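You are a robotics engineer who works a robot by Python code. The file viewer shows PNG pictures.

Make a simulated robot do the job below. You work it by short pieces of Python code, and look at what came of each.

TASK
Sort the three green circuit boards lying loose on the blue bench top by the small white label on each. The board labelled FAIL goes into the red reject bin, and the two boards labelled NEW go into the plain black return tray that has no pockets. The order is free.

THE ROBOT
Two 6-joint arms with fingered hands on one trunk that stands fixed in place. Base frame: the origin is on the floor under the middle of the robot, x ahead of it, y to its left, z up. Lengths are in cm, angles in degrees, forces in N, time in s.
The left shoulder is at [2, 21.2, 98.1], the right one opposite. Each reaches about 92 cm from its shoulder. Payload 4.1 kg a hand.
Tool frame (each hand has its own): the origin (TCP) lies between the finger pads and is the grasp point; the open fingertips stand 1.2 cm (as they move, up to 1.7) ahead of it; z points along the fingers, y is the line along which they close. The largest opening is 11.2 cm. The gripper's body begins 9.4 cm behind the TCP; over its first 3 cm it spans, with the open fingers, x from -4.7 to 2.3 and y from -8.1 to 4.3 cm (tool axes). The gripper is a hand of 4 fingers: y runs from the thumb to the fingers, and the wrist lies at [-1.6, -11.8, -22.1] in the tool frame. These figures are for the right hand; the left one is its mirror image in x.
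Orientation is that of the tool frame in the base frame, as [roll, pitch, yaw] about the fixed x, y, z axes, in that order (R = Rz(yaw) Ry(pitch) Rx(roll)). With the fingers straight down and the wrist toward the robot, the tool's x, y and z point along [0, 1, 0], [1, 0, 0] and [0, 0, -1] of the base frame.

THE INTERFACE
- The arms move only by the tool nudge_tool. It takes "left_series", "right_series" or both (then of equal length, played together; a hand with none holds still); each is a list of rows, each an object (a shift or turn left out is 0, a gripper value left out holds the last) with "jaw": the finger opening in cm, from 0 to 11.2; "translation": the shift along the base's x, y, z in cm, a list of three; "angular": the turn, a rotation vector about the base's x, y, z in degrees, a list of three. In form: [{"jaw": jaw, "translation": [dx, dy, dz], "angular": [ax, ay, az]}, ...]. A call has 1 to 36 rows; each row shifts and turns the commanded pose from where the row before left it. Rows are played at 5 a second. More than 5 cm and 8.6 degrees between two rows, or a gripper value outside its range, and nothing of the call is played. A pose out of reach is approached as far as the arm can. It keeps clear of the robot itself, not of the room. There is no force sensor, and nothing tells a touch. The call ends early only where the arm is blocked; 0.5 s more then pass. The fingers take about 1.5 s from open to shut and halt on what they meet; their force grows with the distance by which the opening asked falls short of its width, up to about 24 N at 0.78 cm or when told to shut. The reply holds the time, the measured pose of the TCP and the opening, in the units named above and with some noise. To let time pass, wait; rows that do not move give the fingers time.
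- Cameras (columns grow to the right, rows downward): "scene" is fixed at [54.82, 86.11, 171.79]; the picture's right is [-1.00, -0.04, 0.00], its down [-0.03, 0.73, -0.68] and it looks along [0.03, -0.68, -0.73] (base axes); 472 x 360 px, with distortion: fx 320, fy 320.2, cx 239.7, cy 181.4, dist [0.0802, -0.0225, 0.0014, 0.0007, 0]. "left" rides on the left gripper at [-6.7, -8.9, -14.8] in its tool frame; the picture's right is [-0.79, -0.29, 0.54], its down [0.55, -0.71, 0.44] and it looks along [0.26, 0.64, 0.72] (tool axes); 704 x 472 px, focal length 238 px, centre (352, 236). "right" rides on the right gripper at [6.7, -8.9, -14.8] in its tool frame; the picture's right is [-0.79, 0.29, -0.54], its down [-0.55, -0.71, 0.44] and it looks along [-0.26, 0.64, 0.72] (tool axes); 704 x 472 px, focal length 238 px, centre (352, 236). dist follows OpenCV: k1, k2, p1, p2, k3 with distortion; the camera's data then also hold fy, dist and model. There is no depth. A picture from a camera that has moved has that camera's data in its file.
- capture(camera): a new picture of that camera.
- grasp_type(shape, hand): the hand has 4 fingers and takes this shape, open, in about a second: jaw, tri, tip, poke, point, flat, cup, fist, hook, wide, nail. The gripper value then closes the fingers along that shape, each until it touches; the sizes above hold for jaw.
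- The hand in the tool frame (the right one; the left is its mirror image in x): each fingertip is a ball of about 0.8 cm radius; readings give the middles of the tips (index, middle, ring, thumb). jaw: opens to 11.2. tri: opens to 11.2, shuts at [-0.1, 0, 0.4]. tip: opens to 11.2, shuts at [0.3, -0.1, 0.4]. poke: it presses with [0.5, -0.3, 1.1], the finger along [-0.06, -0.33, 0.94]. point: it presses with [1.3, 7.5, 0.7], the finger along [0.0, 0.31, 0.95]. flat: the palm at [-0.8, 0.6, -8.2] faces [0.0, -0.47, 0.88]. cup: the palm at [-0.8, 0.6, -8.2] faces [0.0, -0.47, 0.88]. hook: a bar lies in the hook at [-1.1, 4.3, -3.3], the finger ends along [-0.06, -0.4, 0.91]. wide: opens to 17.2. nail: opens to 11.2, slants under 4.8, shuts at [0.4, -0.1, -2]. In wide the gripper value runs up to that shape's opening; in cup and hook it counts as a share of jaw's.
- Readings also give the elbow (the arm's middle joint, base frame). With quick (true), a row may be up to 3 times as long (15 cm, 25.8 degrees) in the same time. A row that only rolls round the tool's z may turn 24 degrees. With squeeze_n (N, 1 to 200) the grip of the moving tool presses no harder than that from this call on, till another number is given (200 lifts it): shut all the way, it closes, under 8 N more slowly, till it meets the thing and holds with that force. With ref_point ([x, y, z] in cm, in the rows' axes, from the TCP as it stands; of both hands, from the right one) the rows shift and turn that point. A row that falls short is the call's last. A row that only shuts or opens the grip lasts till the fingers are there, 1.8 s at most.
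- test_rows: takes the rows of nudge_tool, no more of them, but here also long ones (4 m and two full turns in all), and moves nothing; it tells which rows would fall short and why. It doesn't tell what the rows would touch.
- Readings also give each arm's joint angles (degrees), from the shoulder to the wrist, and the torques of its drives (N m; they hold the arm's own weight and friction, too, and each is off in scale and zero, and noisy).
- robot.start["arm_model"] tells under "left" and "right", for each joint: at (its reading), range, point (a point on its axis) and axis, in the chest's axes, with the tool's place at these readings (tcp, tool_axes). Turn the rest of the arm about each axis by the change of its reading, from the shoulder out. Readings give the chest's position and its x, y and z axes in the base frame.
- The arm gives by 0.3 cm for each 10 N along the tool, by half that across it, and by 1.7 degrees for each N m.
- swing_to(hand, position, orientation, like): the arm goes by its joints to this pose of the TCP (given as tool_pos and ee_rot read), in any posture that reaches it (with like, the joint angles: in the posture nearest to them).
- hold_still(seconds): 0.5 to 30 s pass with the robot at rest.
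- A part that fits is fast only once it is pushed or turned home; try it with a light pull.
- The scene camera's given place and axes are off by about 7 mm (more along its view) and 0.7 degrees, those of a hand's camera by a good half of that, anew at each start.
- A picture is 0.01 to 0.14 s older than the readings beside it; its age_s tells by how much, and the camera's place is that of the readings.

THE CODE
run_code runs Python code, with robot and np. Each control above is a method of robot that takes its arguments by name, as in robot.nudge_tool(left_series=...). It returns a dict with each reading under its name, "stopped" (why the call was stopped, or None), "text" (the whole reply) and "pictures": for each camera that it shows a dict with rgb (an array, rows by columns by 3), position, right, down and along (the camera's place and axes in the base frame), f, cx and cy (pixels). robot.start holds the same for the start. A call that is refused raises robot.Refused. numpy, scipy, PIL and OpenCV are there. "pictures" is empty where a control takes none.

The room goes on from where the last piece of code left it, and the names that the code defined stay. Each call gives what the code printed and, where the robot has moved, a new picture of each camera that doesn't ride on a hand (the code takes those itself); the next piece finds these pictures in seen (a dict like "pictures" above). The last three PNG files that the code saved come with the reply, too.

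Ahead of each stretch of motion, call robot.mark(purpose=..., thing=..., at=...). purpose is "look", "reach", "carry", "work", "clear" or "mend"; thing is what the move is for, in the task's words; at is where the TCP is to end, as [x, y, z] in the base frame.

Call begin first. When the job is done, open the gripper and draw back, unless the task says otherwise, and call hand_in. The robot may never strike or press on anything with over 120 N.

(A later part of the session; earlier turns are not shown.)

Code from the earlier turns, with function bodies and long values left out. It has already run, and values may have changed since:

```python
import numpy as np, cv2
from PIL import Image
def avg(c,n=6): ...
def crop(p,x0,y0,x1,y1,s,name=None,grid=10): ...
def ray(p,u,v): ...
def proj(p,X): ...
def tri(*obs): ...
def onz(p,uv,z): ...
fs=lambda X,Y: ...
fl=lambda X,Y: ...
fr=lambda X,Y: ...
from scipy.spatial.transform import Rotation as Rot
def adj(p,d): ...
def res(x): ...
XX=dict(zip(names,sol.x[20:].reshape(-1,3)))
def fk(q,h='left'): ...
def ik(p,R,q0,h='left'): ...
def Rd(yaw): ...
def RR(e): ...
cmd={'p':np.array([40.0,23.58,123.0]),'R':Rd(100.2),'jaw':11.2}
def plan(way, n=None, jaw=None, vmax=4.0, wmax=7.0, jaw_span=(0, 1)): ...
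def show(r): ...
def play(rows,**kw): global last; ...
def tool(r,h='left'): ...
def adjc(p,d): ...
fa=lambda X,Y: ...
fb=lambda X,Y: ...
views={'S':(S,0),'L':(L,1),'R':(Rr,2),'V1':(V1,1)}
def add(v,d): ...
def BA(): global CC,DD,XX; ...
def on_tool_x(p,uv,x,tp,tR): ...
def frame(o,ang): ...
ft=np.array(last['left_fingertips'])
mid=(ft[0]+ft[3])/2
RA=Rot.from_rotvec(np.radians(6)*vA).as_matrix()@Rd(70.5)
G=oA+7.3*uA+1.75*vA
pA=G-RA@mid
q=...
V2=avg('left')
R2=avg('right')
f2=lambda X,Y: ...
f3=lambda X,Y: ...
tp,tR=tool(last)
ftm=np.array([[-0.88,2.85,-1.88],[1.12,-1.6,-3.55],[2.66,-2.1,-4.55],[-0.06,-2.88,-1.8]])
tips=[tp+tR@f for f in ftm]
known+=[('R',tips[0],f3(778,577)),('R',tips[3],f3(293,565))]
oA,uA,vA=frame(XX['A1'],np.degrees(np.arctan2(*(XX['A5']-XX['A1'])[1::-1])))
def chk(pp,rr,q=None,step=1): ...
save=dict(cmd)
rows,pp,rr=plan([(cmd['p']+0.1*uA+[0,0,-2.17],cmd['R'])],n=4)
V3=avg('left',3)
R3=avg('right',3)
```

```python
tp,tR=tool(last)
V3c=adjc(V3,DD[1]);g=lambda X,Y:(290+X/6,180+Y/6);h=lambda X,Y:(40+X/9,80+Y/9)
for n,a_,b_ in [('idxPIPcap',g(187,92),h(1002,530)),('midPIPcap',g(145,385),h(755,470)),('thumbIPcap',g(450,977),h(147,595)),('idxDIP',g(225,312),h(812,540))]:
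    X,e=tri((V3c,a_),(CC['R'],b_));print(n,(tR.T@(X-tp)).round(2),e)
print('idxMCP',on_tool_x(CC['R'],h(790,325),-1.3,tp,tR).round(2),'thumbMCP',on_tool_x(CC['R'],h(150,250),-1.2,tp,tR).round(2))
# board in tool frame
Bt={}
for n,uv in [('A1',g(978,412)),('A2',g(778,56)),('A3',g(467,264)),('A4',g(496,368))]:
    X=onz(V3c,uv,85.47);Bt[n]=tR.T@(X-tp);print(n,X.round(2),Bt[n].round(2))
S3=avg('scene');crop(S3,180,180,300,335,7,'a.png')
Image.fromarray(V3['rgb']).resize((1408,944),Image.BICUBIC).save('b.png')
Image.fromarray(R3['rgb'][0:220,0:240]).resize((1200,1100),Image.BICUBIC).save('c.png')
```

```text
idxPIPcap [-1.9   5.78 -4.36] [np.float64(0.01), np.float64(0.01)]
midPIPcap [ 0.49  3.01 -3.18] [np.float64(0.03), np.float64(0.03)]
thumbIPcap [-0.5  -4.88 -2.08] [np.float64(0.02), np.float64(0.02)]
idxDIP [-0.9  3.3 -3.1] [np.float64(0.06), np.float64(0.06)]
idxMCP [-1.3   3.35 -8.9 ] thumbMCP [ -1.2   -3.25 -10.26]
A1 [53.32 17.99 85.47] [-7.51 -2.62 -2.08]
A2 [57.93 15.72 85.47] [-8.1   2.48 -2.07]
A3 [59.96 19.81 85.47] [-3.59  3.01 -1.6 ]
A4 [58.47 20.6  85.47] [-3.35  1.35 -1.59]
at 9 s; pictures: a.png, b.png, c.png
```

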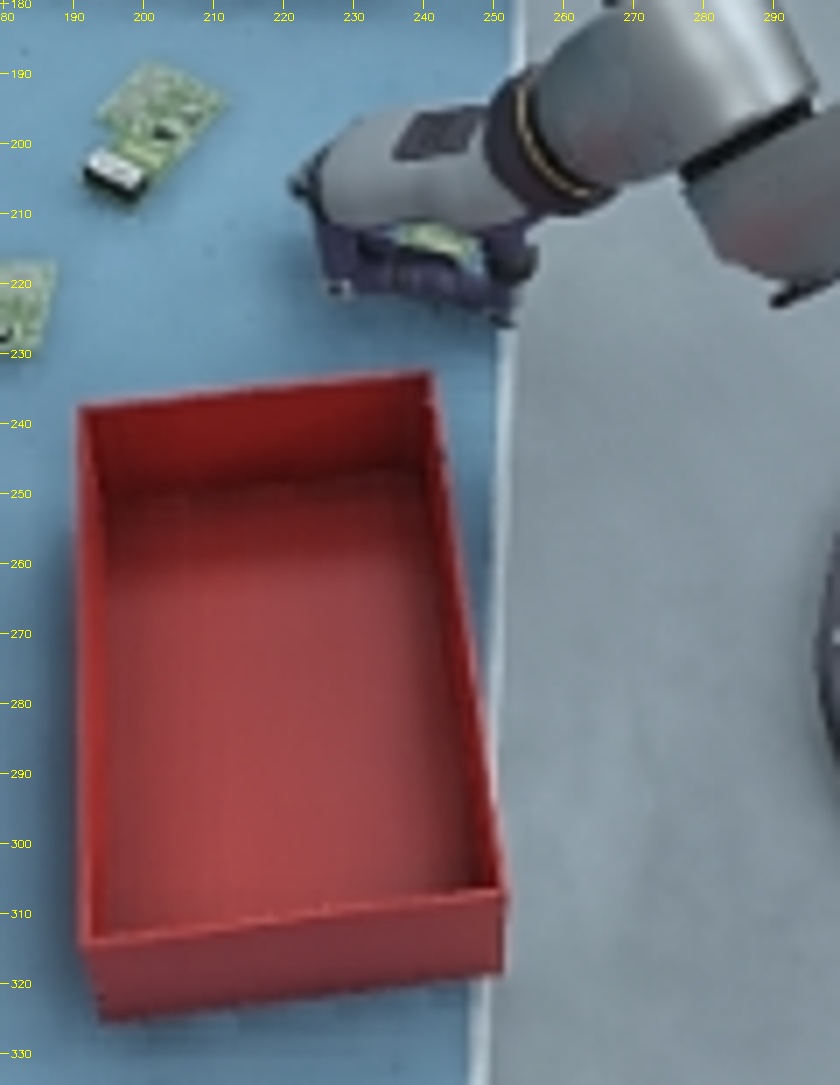

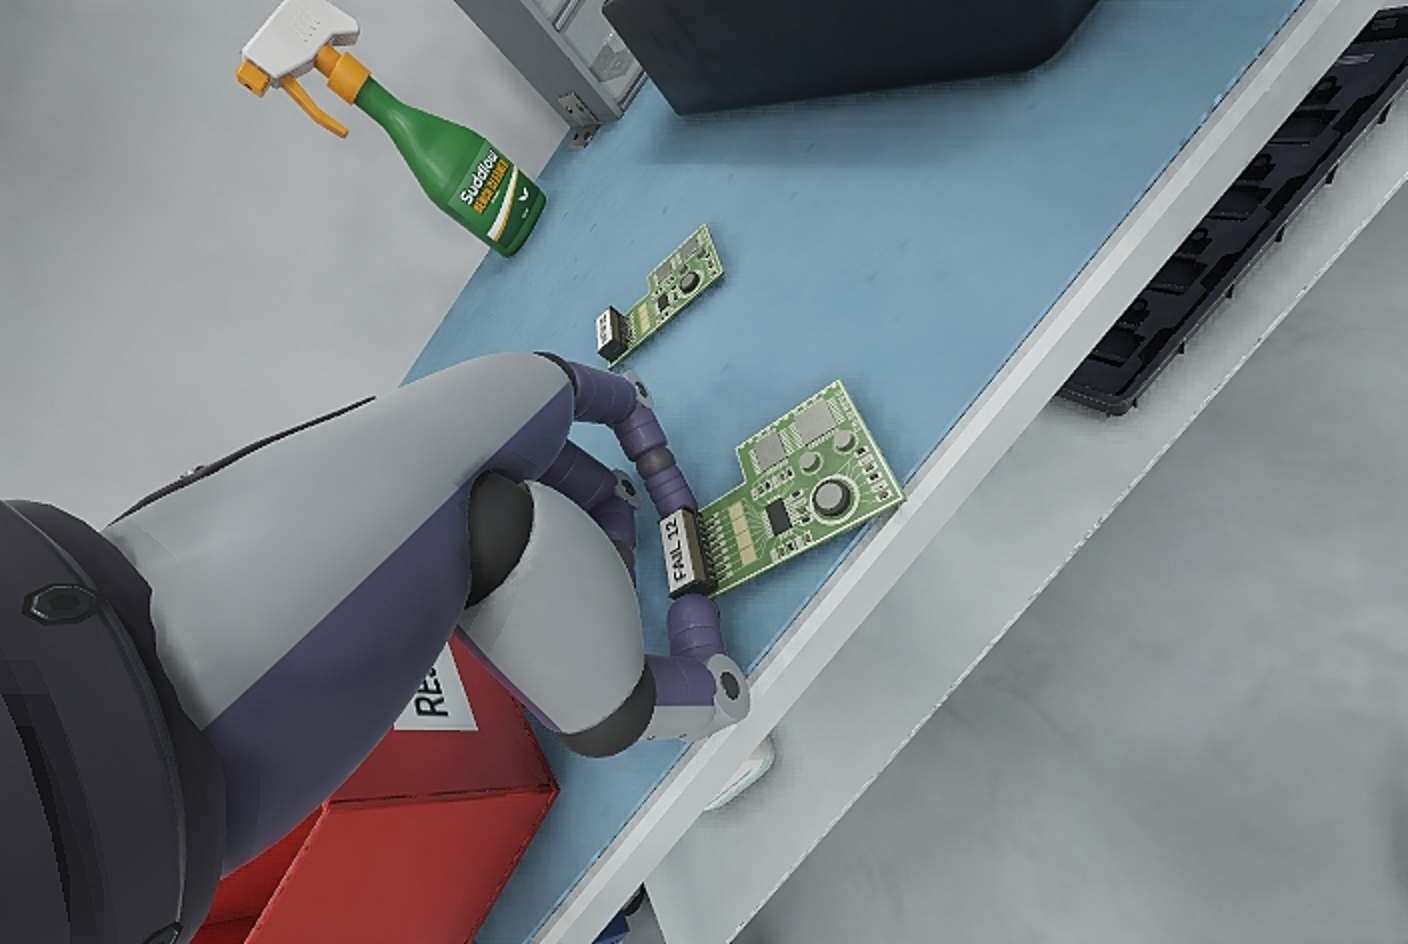

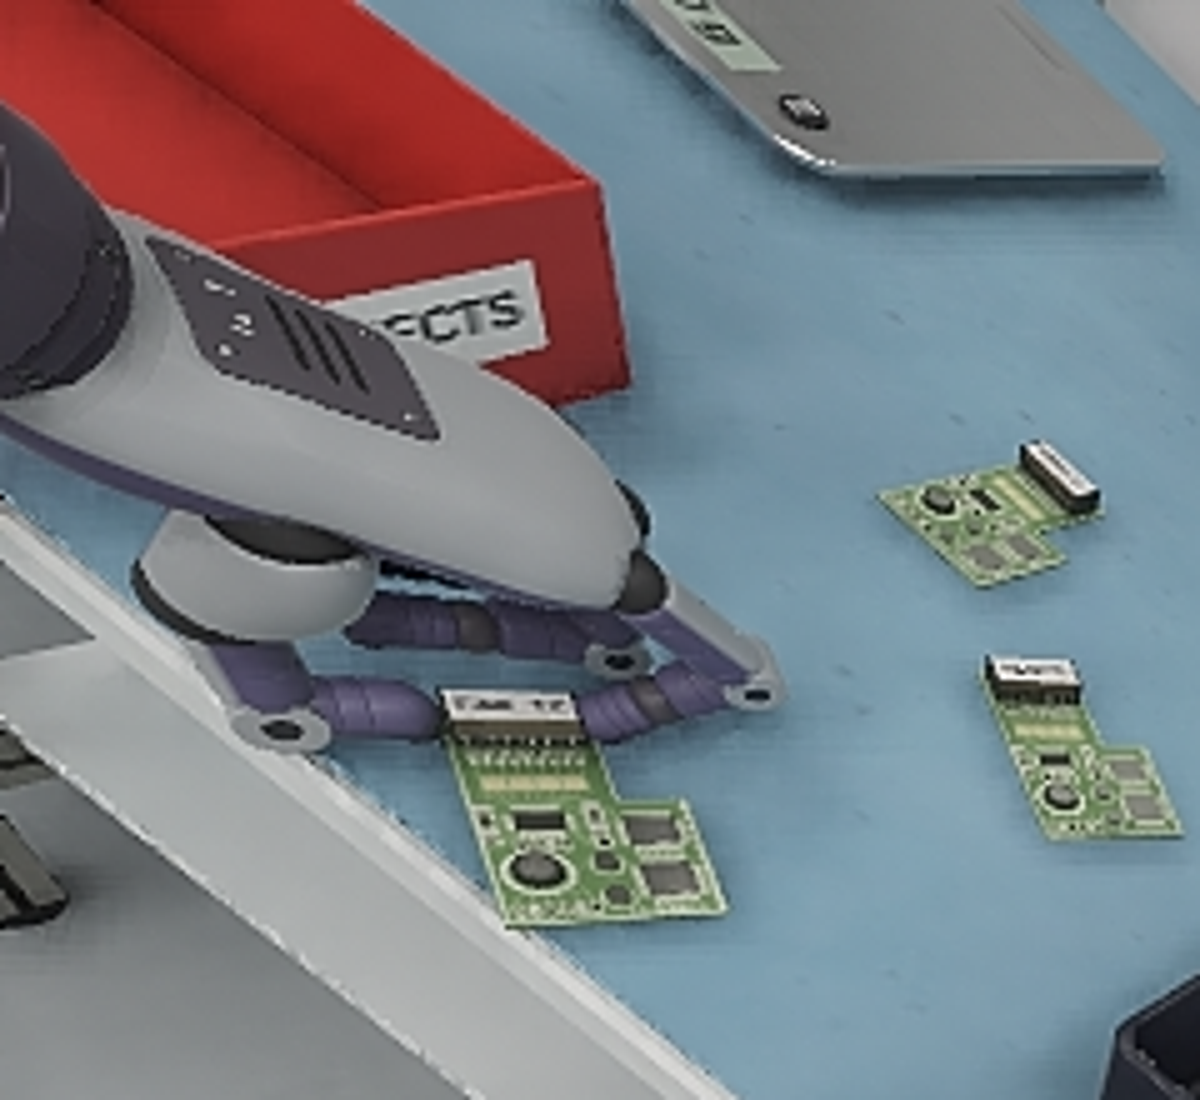

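```python
fs3=lambda X,Y:(180+X/7,180+Y/7)
bn=np.array([onz(CC['S'],fs3(*uv),92.35) for uv in [(431,373),(80,407),(80,945),(506,888)]]);print(bn.round(2))
print('floor', onz(CC['S'],fs3(422,465),85.3).round(2),onz(CC['S'],fs3(103,490),85.3).round(2))
bc=bn.mean(0);l=(bn[2]+bn[3]-bn[0]-bn[1]);l/=np.linalg.norm(l);w=np.array([l[1],-l[0],0]);print(bc,np.degrees(np.arctan2(l[1],l[0])),((bn-bc)@w).round(2),((bn-bc)@l).round(2))
sph=[((-1.1,6.2,-4.4),1.0),((1.2,3.2,-3.2),1.0),((3.4,3.0,-4),1.0),((0.3,-5.2,-2.3),1.15),((-1.3,3.4,-8.9),1.2),((1.1,3.6,-8.9),1.2),((3.5,3.3,-8.9),1.3),((0.3,-5.0,-6.3),1.5),((0,-3.9,-9),2.2),((2.8,-2.3,-5.3),.8)]+[(Bt[k],0.05) for k in ['A1','A2','A3']]
for yaw in range(20,141,10):
    R=Rot.from_euler('z',yaw-70.5,degrees=True).as_matrix()@cmd['R']
    c=np.array([(R@np.array(s))@w for s,r in sph]);r=np.array([r for s,r in sph]);cl=np.array([(R@np.array(s))@l for s,r in sph])
    print(yaw,round((c-r).min(),2),round((c+r).max(),2),'span',round((c+r).max()-(c-r).min(),2),'long',round((cl-r).min(),1),round((cl+r).max(),1))
```

```text
[[57.03 33.84 92.35]
 [71.54 36.16 92.35]
 [68.17 57.67 92.35]
 [53.45 55.07 92.35]]
floor [57.4  33.98 85.3 ] [71.34 35.86 85.3 ]
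[62.54732421 45.68539472 92.35      ] 99.22370708840651 [-7.35  7.35  7.47 -7.47] [-10.81 -10.84  10.93  10.72]
20 -8.09 4.46 span 12.56 long -7.3 6.4
30 -8.17 4.82 span 12.99 long -7.3 6.1
40 -8.01 5.12 span 13.12 long -7.1 5.7
50 -7.6 5.31 span 12.9 long -7.3 5.2
60 -6.96 5.37 span 12.33 long -8.0 4.5
70 -6.17 5.6 span 11.77 long -8.5 3.9
80 -6.42 6.28 span 12.7 long -8.7 3.7
90 -6.58 6.81 span 13.39 long -8.6 3.5
100 -6.59 7.16 span 13.74 long -8.3 4.0
110 -6.44 7.32 span 13.75 long -8.1 4.5
120 -6.14 7.29 span 13.42 long -8.2 4.8
130 -5.7 7.07 span 12.76 long -8.0 5.1
140 -5.15 7.31 span 12.47 long -7.6 5.3
at 9 s; pictures: none, as the robot has not moved
```

```python
pBin=bc+0.3*w+1.5*l;pBin[2]=84.65
p0=cmd['p'].copy();R0=cmd['R'].copy()
rows,pp,rr=plan([(p0+[0,0,3],R0),(p0+[0.3,1.2,8],R0),((59.4,28.0,95.3),R0)],vmax=2.0)
q=chk(pp,rr)
save=dict(cmd);cmd['p']=pp[-1].copy()
rows2,pp2,rr2=plan([((61.3,39,96),R0),(pBin+[0,-0.3,9.7],R0),(pBin+[0,0,6],R0),(pBin,R0)],vmax=3)
chk(pp2,rr2,q,2);cmd.update(save)
robot.mark(purpose='carry',thing='circuit board labelled FAIL to the red reject bin',at=pBin.round(1).tolist())
play(rows)
V4=avg('left',3);Image.fromarray(V4['rgb']).resize((1408,944),Image.BICUBIC).save('a.png')
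R4=avg('right',3);crop(R4,0,0,200,160,6,'b.png');
```

```text
[58.5 24.4 84.3] [  12.   33.    0.  112. -156.    3.  116.] 0.0 dq 1
[58.5 24.4 84.5] [  11.   33.    0.  112. -154.    4.  114.] 0.0 dq 2
[58.5 24.4 85.5] [  10.   31.    0.  113. -145.    4.  106.] 0.0 dq 9
[58.5 24.4 87.1] [   8.   29.    0.  115. -130.    5.   92.] 0.0 dq 15
[58.5 24.5 88.7] [   5.   28.    0.  116. -111.    6.   76.] 0.0 dq 19
[58.6 24.9 90.3] [  2.  26.   0. 115. -88.   7.  55.] 0.0 dq 23
[58.7 25.4 91.8] [ -1.  25.   0. 113. -65.  10.  35.] 0.0 dq 23
[58.9 26.1 93.2] [ -3.  25.   0. 109. -50.  14.  20.] 0.0 dq 15
[59.1 27.1 94.4] [ -3.  24.   0. 105. -39.  17.   9.] 0.0 dq 11
[59.4 27.8 95.1] [ -3.  24.   0. 102. -34.  19.   3.] 0.0 dq 6
[59.4 28.  95.3] [ -3.  24.   0. 102. -33.  19.   2.] 0.0 dq 1
[59.4 28.  95.3] [ -3.  24.   0. 102. -33.  19.   2.] 0.0 dq 0
[59.6 29.1 95.5] [ -2.  25.   0.  99. -29.  21.  -3.] 0.0 dq 4
[60.4 33.5 95.9] [  2.  26.   0.  91. -17.  26. -18.] 0.0 dq 8
[61.2 38.5 96. ] [  8.  28.   0.  81.  -7.  32. -31.] 0.0 dq 6
[62.2 44.4 95.4] [ 14.  33.   0.  68.  -0.  40. -42.] 0.0 dq 7
[62.6 47.1 93.1] [ 17.  36.   0.  64.   3.  41. -47.] 0.0 dq 2
[62.6 47.2 87.7] [ 19.  39.   0.  68.   6.  34. -51.] 0.0 dq 3
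[62.6 47.2 84.9] [ 20.  41.   0.  70.   8.  31. -54.] 0.0 dq 1
[62.6 47.2 84.7] [ 20.  41.   0.  70.   8.  31. -54.] 0.0 dq 0
stopped None
time 11.2
left_tool_pos [59.26, 28.04, 95.17]
left_ee_rot [179.2, -5.9, 70.4]
left_grip_width 2.74
left_fingertips [[-0.92, 2.03, -1.95], [1.11, -2.06, -5.48], [2.8, -2.29, -6.27], [-0.12, -2.28, -1.96]]
left_joint angles [-2.8, 24.3, 0.0, 101.8, -32.2, 19.3, 1.6]
left_joint torques [-5.99, -16.27, -0.31, -7.19, -0.9, -0.89, 0.07]
cmd [59.4 28.  95.3] [179.2  -5.9  70.5]
at 11 s; pictures: scene, a.png, b.png
```

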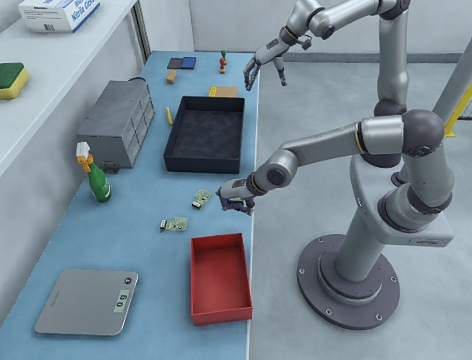

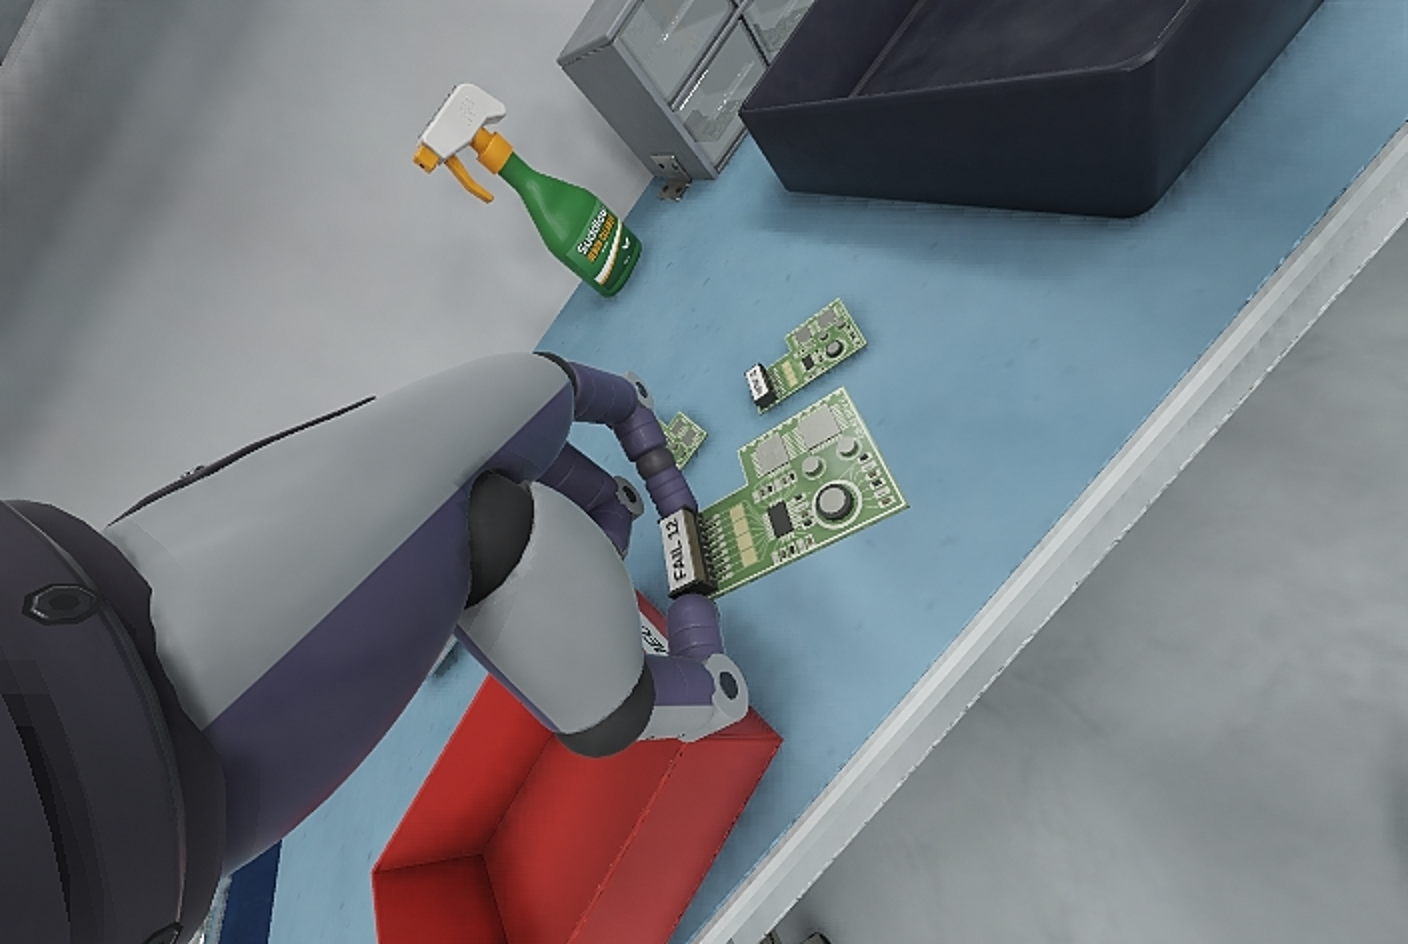

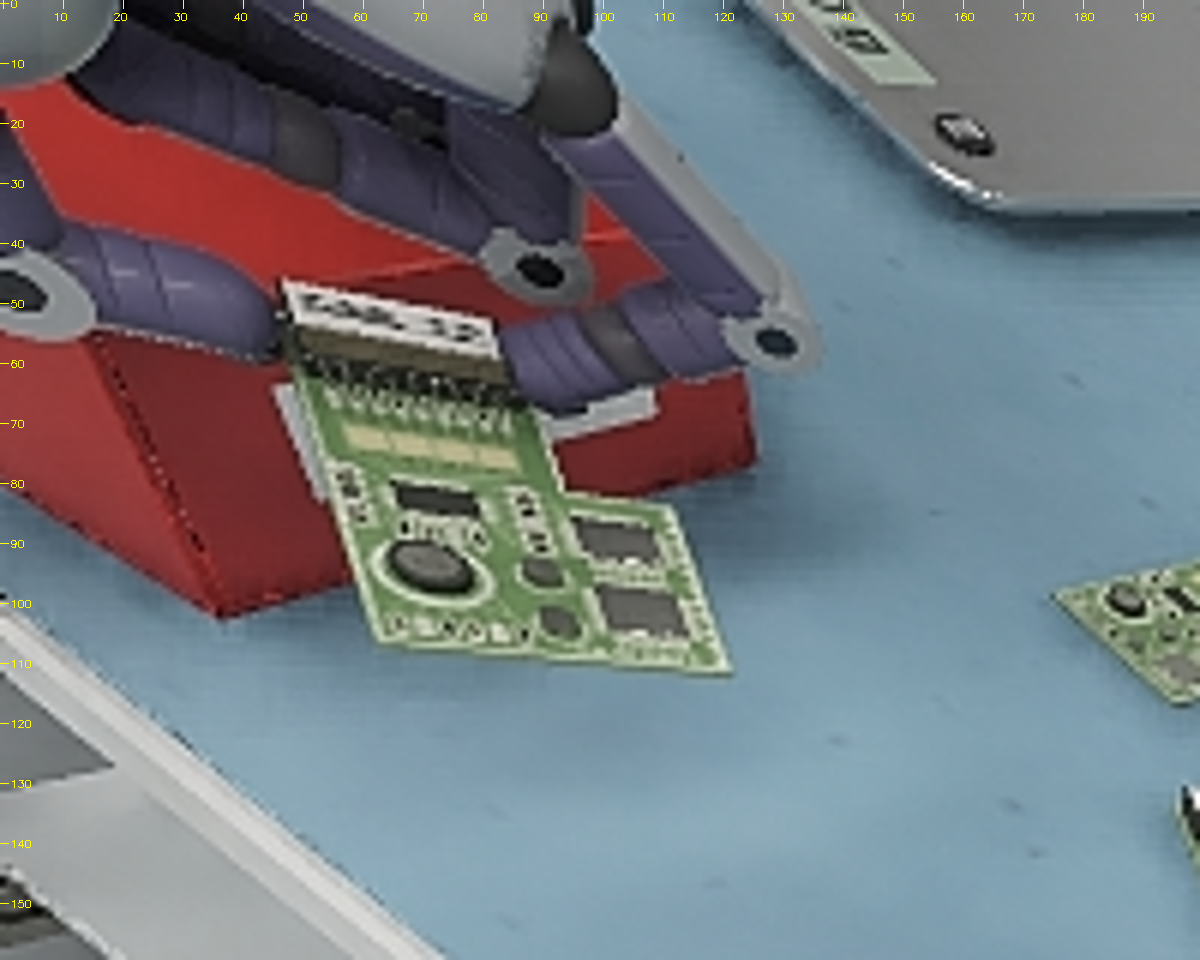

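```python
V4c=adjc(V4,DD[1]);print([(proj(V4c,b)*2).round() for b in bn])
Xr=onz(V4c,(373/2,872/2),92.35);print(Xr, tri((V4c,(483/2,854/2)),(V4c,(483/2+.01,854/2)))[0] if False else onz(V4c,(483/2,854/2),85.35))
assert np.linalg.norm(Xr-bn[2])<0.9
pBin[2]=84.6
rows,pp,rr=plan([((61.3,39,96),R0),(pBin+[0,-0.3,9.7],R0),(pBin+[0,0,6],R0),(pBin,R0)],vmax=2.8)
play(rows)
V5=avg('left',3);Image.fromarray(V5['rgb']).resize((1408,944),Image.BICUBIC).save('a.png')
S5=avg('scene',3);crop(S5,170,200,320,340,7,'b.png');
```

```text
[array([693., 737.]), array([559., 566.]), array([378., 867.]), array([ 418., 1217.])]
[68.25963971 58.20542321 92.35      ] [67.92195646 57.71917087 85.35      ]
stopped None
time 14.8
left_tool_pos [62.53, 47.15, 84.63]
left_ee_rot [179.2, -5.9, 70.4]
left_grip_width 2.73
left_fingertips [[-0.87, 2.08, -1.87], [1.16, -1.98, -5.51], [2.8, -2.29, -6.27], [-0.02, -2.22, -2.09]]
left_joint angles [20.4, 41.3, 0.0, 69.6, 8.1, 31.0, -54.3]
left_joint torques [-6.97, -21.35, -0.33, -6.16, -0.4, -0.66, 0.02]
cmd [62.6  47.21 84.6 ] [179.2  -5.9  70.5]
at 15 s; pictures: scene, a.png, b.png
```

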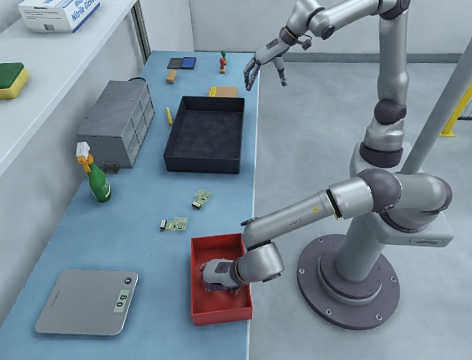

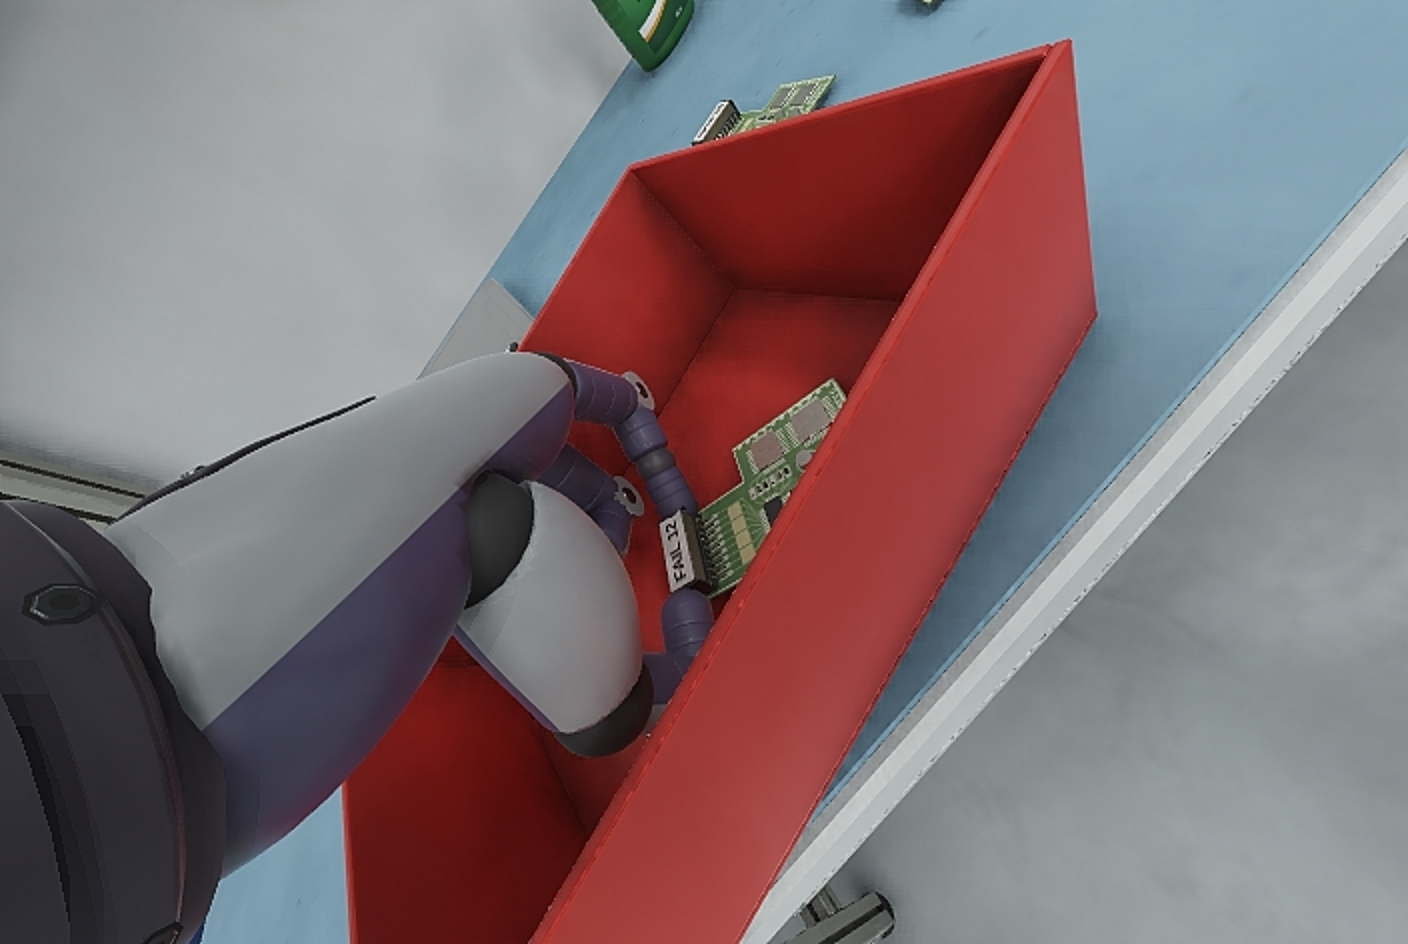

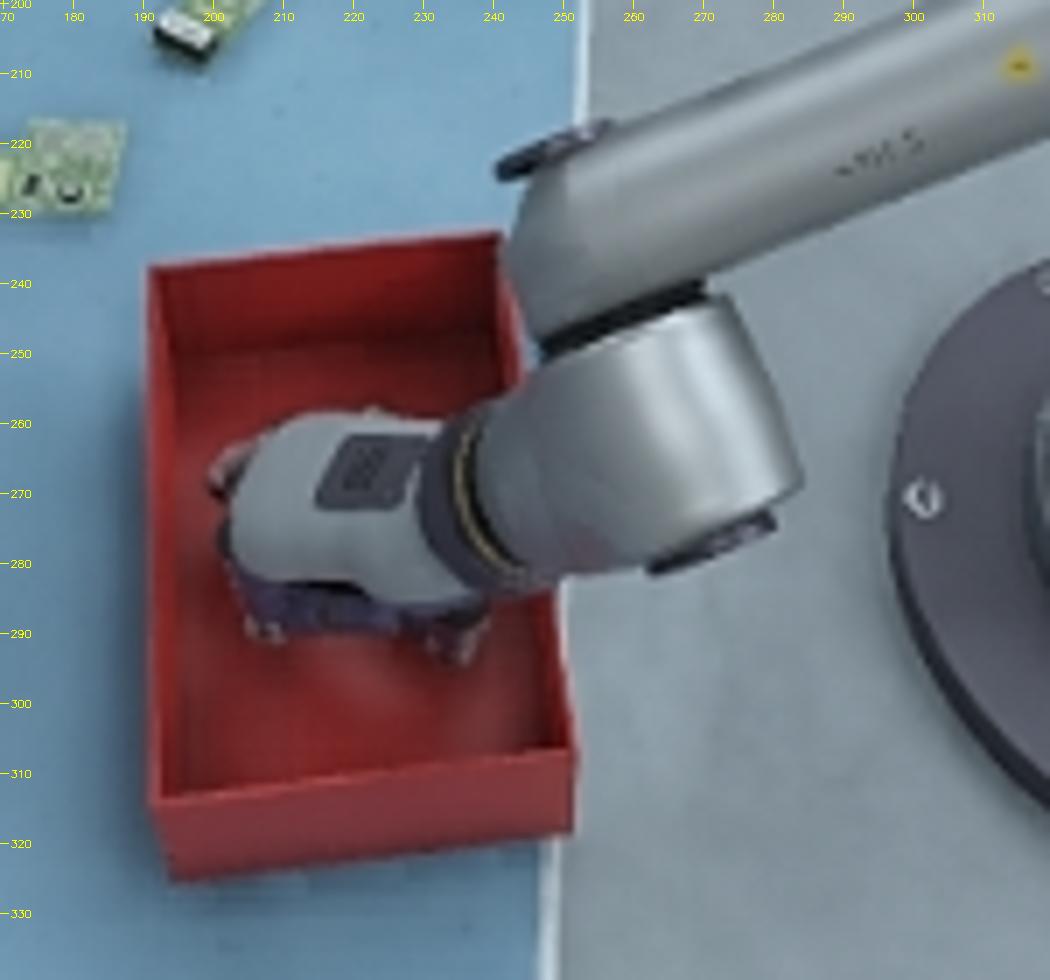

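```python
oB,uB,vB=frame(XX['B1'],62.0)
RB=Rot.from_rotvec(np.radians(6)*vB).as_matrix()@Rd(70.0)
GB=oB+7.35*uB+1.75*vB;GB[2]=86.0
pB=GB-RB@np.array([-0.47,0,-1.85]);print(GB,pB)
p0=cmd['p'].copy()
rowsB,pp,rr=plan([(p0+[0,0,5],R0),(p0+[0.3,-0.8,9.6],R0),((65.5,38.5,96),R0),((71.5,24,93),RB),(pB+[0,0.2,4.5],RB),(pB+[0,0,2.2],RB)],vmax=3.6)
q=chk(pp,rr)
print(len(rowsB),max(np.linalg.norm(r['translation']) for r in rowsB))
# reach options for the far board: pinch on the connector's ends, hand rolled about the pinch line
GC=np.array([82.6,27.3,86.05])
for yaw in [185,178,172]:
  for roll in [25,30,35,40,45]:
    R=Rot.from_rotvec(np.radians(-roll)*np.array([0,1,0])).as_matrix()@Rd(yaw)
    q_,e=ik(GC-R@np.array([-0.4,0,0.35]),R,[-10,70,0,30,-60,70,100]);print(yaw,roll,R[:,2].round(2),q_.round(0),round(e,2))
```

```text
[73.056575   18.83719634 86.        ] [73.30691279 19.447343   84.20878476]
[62.6 47.2 84.6] [ 20.  41.   0.  70.   8.  31. -54.] 0.0 dq 0
[62.6 47.2 84.8] [ 20.  41.   0.  70.   8.  31. -54.] 0.0 dq 0
[62.6 47.2 85.7] [ 20.  40.   0.  70.   7.  32. -53.] 0.0 dq 1
[62.6 47.2 87.5] [ 19.  39.   0.  69.   6.  34. -51.] 0.0 dq 2
[62.6 47.2 90.3] [ 18.  38.   0.  67.   4.  37. -49.] 0.0 dq 3
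[62.8 46.6 93.7] [ 16.  36.   0.  64.   2.  42. -46.] 0.0 dq 4
[63.3 45.1 95. ] [ 14.  35.   0.  64.   0.  42. -43.] 0.0 dq 3
[64.4 41.8 95.7] [ 11.  35.   0.  66.  -3.  40. -37.] 0.0 dq 6
[65.5 38.4 96. ] [  7.  36.   0.  68.  -7.  38. -31.] 0.0 dq 6
[66.7 35.5 95.8] [  4.  37.   0.  69. -10.  37. -26.] 0.0 dq 5
[67.9 32.5 95.4] [  1.  39.   0.  69. -14.  35. -21.] 0.0 dq 5
[69.2 29.5 94.8] [ -1.  41.   0.  69. -17.  34. -16.] 0.0 dq 5
[70.4 26.7 94. ] [ -4.  43.   0.  68. -20.  33. -12.] 0.0 dq 4
[71.5 24.1 93. ] [ -6.  46.   0.  67. -22.  33.  -8.] 0.0 dq 4
[72.6 21.5 91.4] [ -7.  49.   0.  65. -25.  31.  -4.] 0.0 dq 4
[73.3 19.8 89.2] [ -8.  52.   0.  66. -28.  29.  -1.] 0.0 dq 4
[73.3 19.5 87.6] [ -7.  53.   0.  68. -30.  26.   2.] 0.0 dq 3
[73.3 19.4 86.6] [ -7.  53.   0.  69. -31.  25.   3.] 0.0 dq 1
[73.3 19.4 86.4] [ -7.  53.   0.  69. -32.  25.   3.] 0.0 dq 0
18 3.582669047995531
185 25 [ 0.42  0.   -0.91] [ -9.  80.   0.  24. -64.  70. 128.] 2.91
185 30 [ 0.5   0.   -0.87] [ -9.  81.   0.  24. -66.  68. 132.] 1.54
185 35 [ 0.57  0.   -0.82] [ -8.  81.   0.  25. -68.  66. 136.] 0.21
185 40 [ 0.64  0.   -0.77] [ -8.  92.   0.   2. -66.  68. 128.] 0.07
185 45 [ 0.71  0.   -0.71] [ -8.  93.   0.   2. -69.  65. 133.] 1.25
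178 25 [ 0.42  0.   -0.91] [ -8.  80.   0.  24. -66.  68. 123.] 1.85
178 30 [ 0.5   0.   -0.87] [ -8.  81.   0.  25. -69.  66. 127.] 0.5
178 35 [ 0.57  0.   -0.82] [ -8.  91.   0.   4. -67.  67. 120.] 0.0
178 40 [ 0.64  0.   -0.77] [ -8.  93.   0.   2. -69.  65. 124.] 1.02
178 45 [ 0.71  0.   -0.71] [ -8.  94.   0.   2. -72.  62. 129.] 2.15
172 25 [ 0.42  0.   -0.91] [ -8.  81.   0.  25. -68.  65. 119.] 0.94
172 30 [ 0.5   0.   -0.87] [ -8.  88.   0.  10. -67.  66. 115.] 0.0
172 35 [ 0.57  0.   -0.82] [ -8.  92.   0.   2. -68.  65. 115.] 0.66
172 40 [ 0.64  0.   -0.77] [ -8.  93.   0.   2. -71.  62. 120.] 1.84
172 45 [ 0.71  0.   -0.71] [ -7.  95.   0.   2. -75.  60. 126.] 2.93
at 15 s; pictures: none, as the robot has not moved
```

```python
robot.mark(purpose='clear',thing='circuit board labelled FAIL',at=(p0+[0.3,-0.8,9.6]).round(1).tolist())
play([{'jaw':4.4}])
assert last['left_grip_width']>4.0
robot.mark(purpose='reach',thing='middle circuit board labelled NEW',at=pB.round(1).tolist())
play(rowsB)
V6=avg('left');V6['tcp']=last
crop(V6,290,200,470,380,7,'a.png')
R6=avg('right');crop(R6,150,70,280,200,9,'b.png');
Image.fromarray(V6['rgb']).resize((1408,944),Image.BICUBIC).save('c.png')
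```

```text
stopped None
time 16.3
left_tool_pos [62.53, 47.15, 84.59]
left_ee_rot [179.2, -5.9, 70.4]
left_grip_width 4.33
left_fingertips [[-0.87, 2.78, -1.88], [1.05, -1.65, -3.6], [2.74, -2.16, -4.62], [-0.12, -3.09, -1.86]]
left_joint angles [20.4, 41.3, 0.0, 69.7, 8.0, 31.0, -54.2]
left_joint torques [-6.98, -22.35, -0.29, -6.9, -0.34, -0.64, 0.02]
cmd [62.6  47.21 84.6 ] [179.2  -5.9  70.5]
stopped None
time 20.2
left_tool_pos [73.34, 19.5, 86.43]
left_ee_rot [179.1, -6.0, 70.0]
left_grip_width 4.33
left_fingertips [[-0.87, 2.78, -1.88], [1.14, -1.56, -3.5], [2.69, -2.1, -4.45], [-0.12, -3.09, -1.86]]
left_joint angles [-6.9, 53.1, 0.0, 68.8, -31.3, 24.6, 2.9]
left_joint torques [-8.04, -21.98, -0.29, -7.34, -0.96, -1.01, 0.05]
cmd [73.31 19.45 86.41] [179.2  -5.9  70. ]
at 20 s; pictures: scene, a.png, b.png, c.png
```

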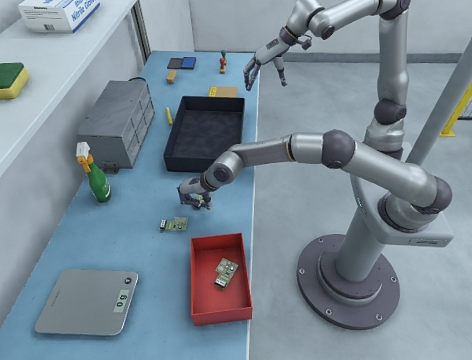

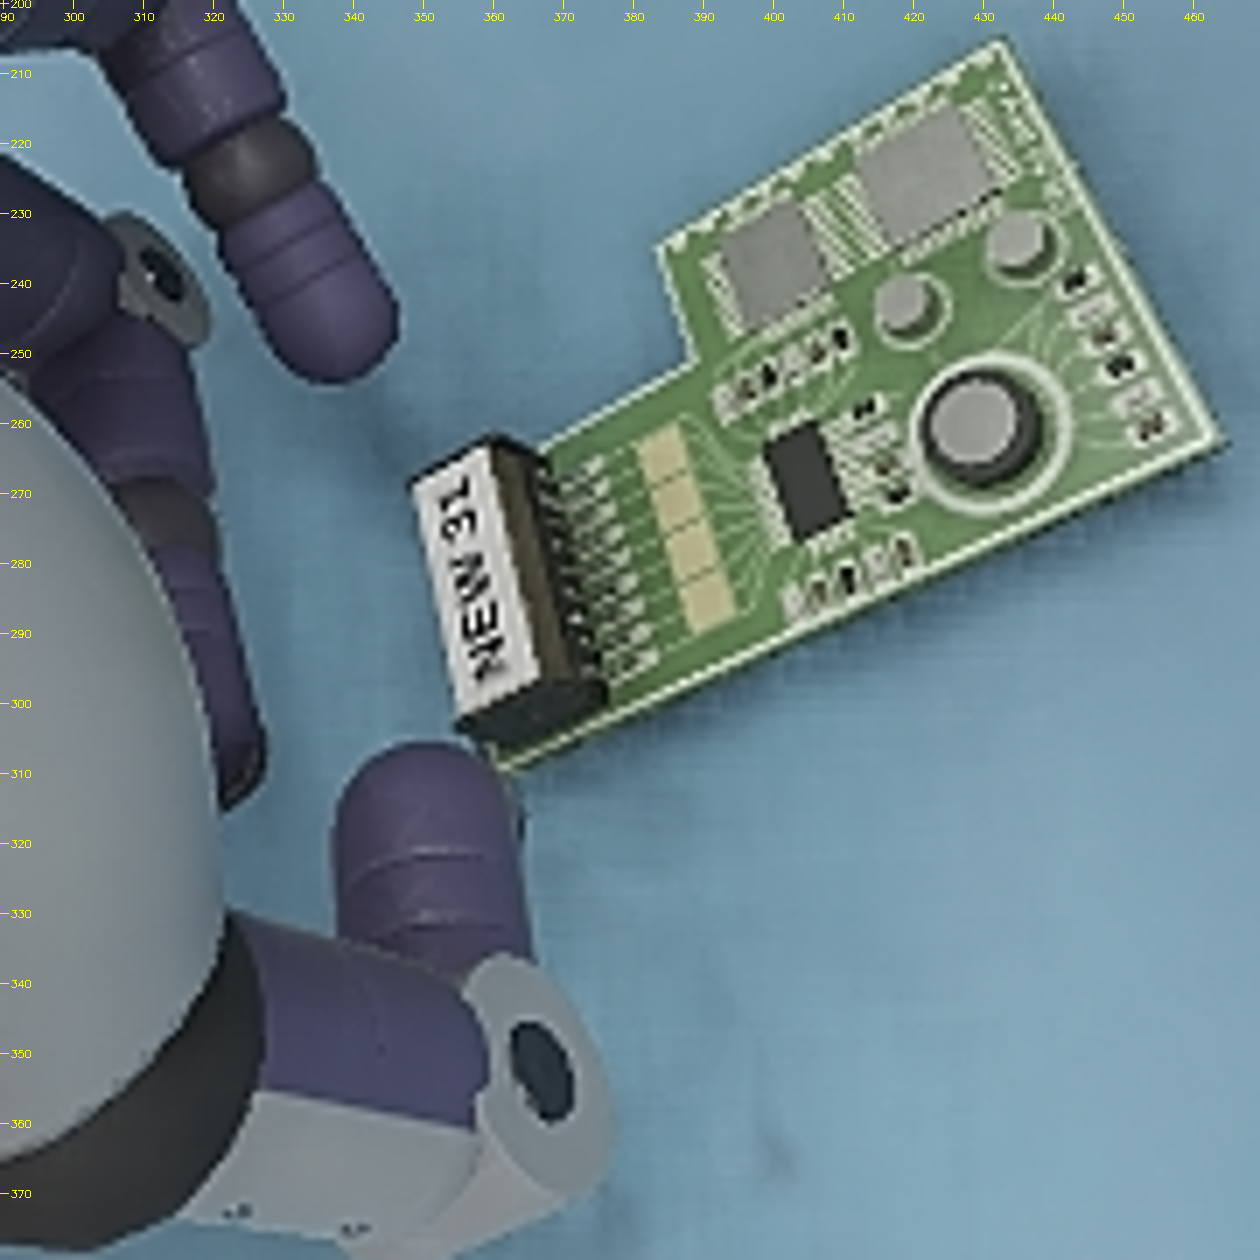

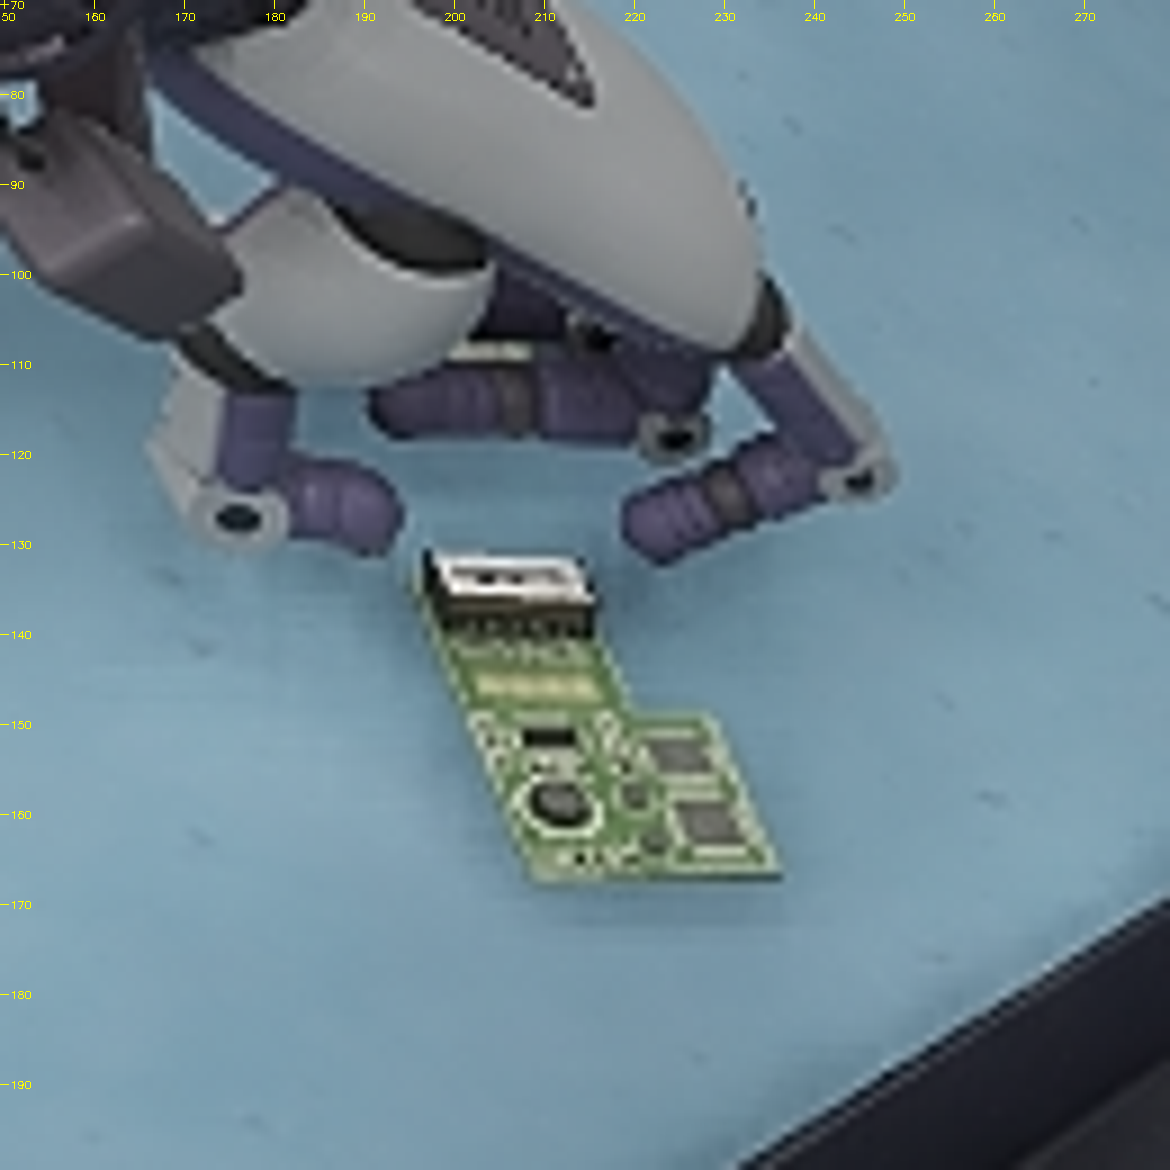

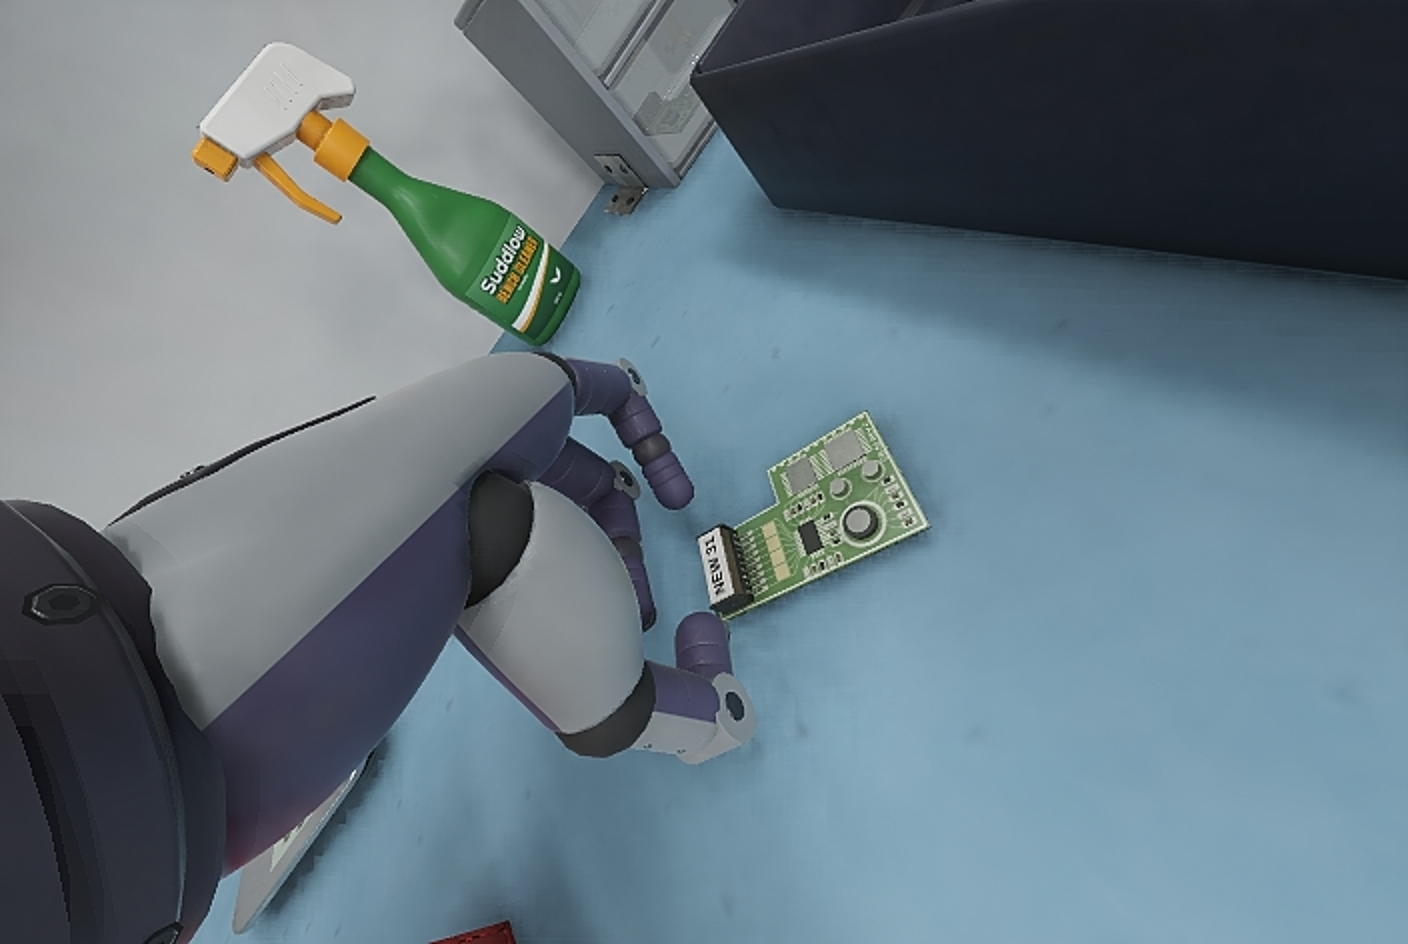

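```python
V6c=adjc(V6,DD[1])
b=[onz(V6c,f2(*uv),85.47) for uv in [(1226,440),(1003,37),(654,248),(690,366),(492,772)]];print(np.round(b,2))
ang=np.degrees(np.arctan2(*(b[4]-b[0])[1::-1]));oB,uB,vB=frame(b[0],ang);print(ang)
tp,tR=tool(last);m=tp+tR@np.array([-0.48,-0.1,-1.87]);print('mid u,v,z',(m-oB)@uB,(m-oB)@vB,m[2])
GB=oB+7.35*uB+1.75*vB;GB[2]=86.07
d=GB-m;print(d);assert np.linalg.norm(d[:2])<0.6
rows,pp,rr=plan([(cmd['p']+d*[1,1,.5],cmd['R']),(cmd['p']+d,cmd['R'])],n=4)
play(rows)
if last['stopped'] is None: play([{'jaw':0}],squeeze_n=10)
V7=avg('left',3);crop(V7,290,180,480,380,6,'a.png');
```

```text
[[68.22 13.15 85.47]
 [72.8  10.76 85.47]
 [74.95 14.85 85.47]
 [73.46 15.67 85.47]
 [72.23 20.55 85.47]]
61.53855509157223
mid u,v,z 7.337688578066233 1.4487111793907494 88.23779072139622
[ 0.27074167 -0.13276096 -2.16779072]
stopped None
time 21.4
left_tool_pos [73.51, 19.21, 84.2]
left_ee_rot [179.1, -6.0, 70.0]
left_grip_width 4.33
left_fingertips [[-0.87, 2.78, -1.88], [1.14, -1.56, -3.5], [2.69, -2.1, -4.45], [-0.12, -3.09, -1.86]]
left_joint angles [-6.1, 54.8, 0.0, 70.4, -34.6, 21.5, 6.0]
left_joint torques [-8.13, -22.86, -0.29, -7.02, -0.94, -1.0, 0.04]
cmd [73.58 19.31 84.24] [179.2  -5.9  70. ]
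stopped None
time 22.9
left_tool_pos [73.49, 19.22, 84.22]
left_ee_rot [179.2, -6.0, 70.0]
left_grip_width 2.92
left_fingertips [[-0.9, 2.1, -2.05], [1.07, -2.01, -4.62], [2.77, -2.3, -5.56], [-0.1, -2.43, -2.06]]
left_joint angles [-6.2, 54.8, 0.0, 70.4, -34.6, 21.6, 5.9]
left_joint torques [-8.28, -22.43, -0.3, -6.98, -0.95, -1.03, 0.07]
cmd [73.58 19.31 84.24] [179.2  -5.9  70. ]
at 23 s; pictures: scene, a.png
```

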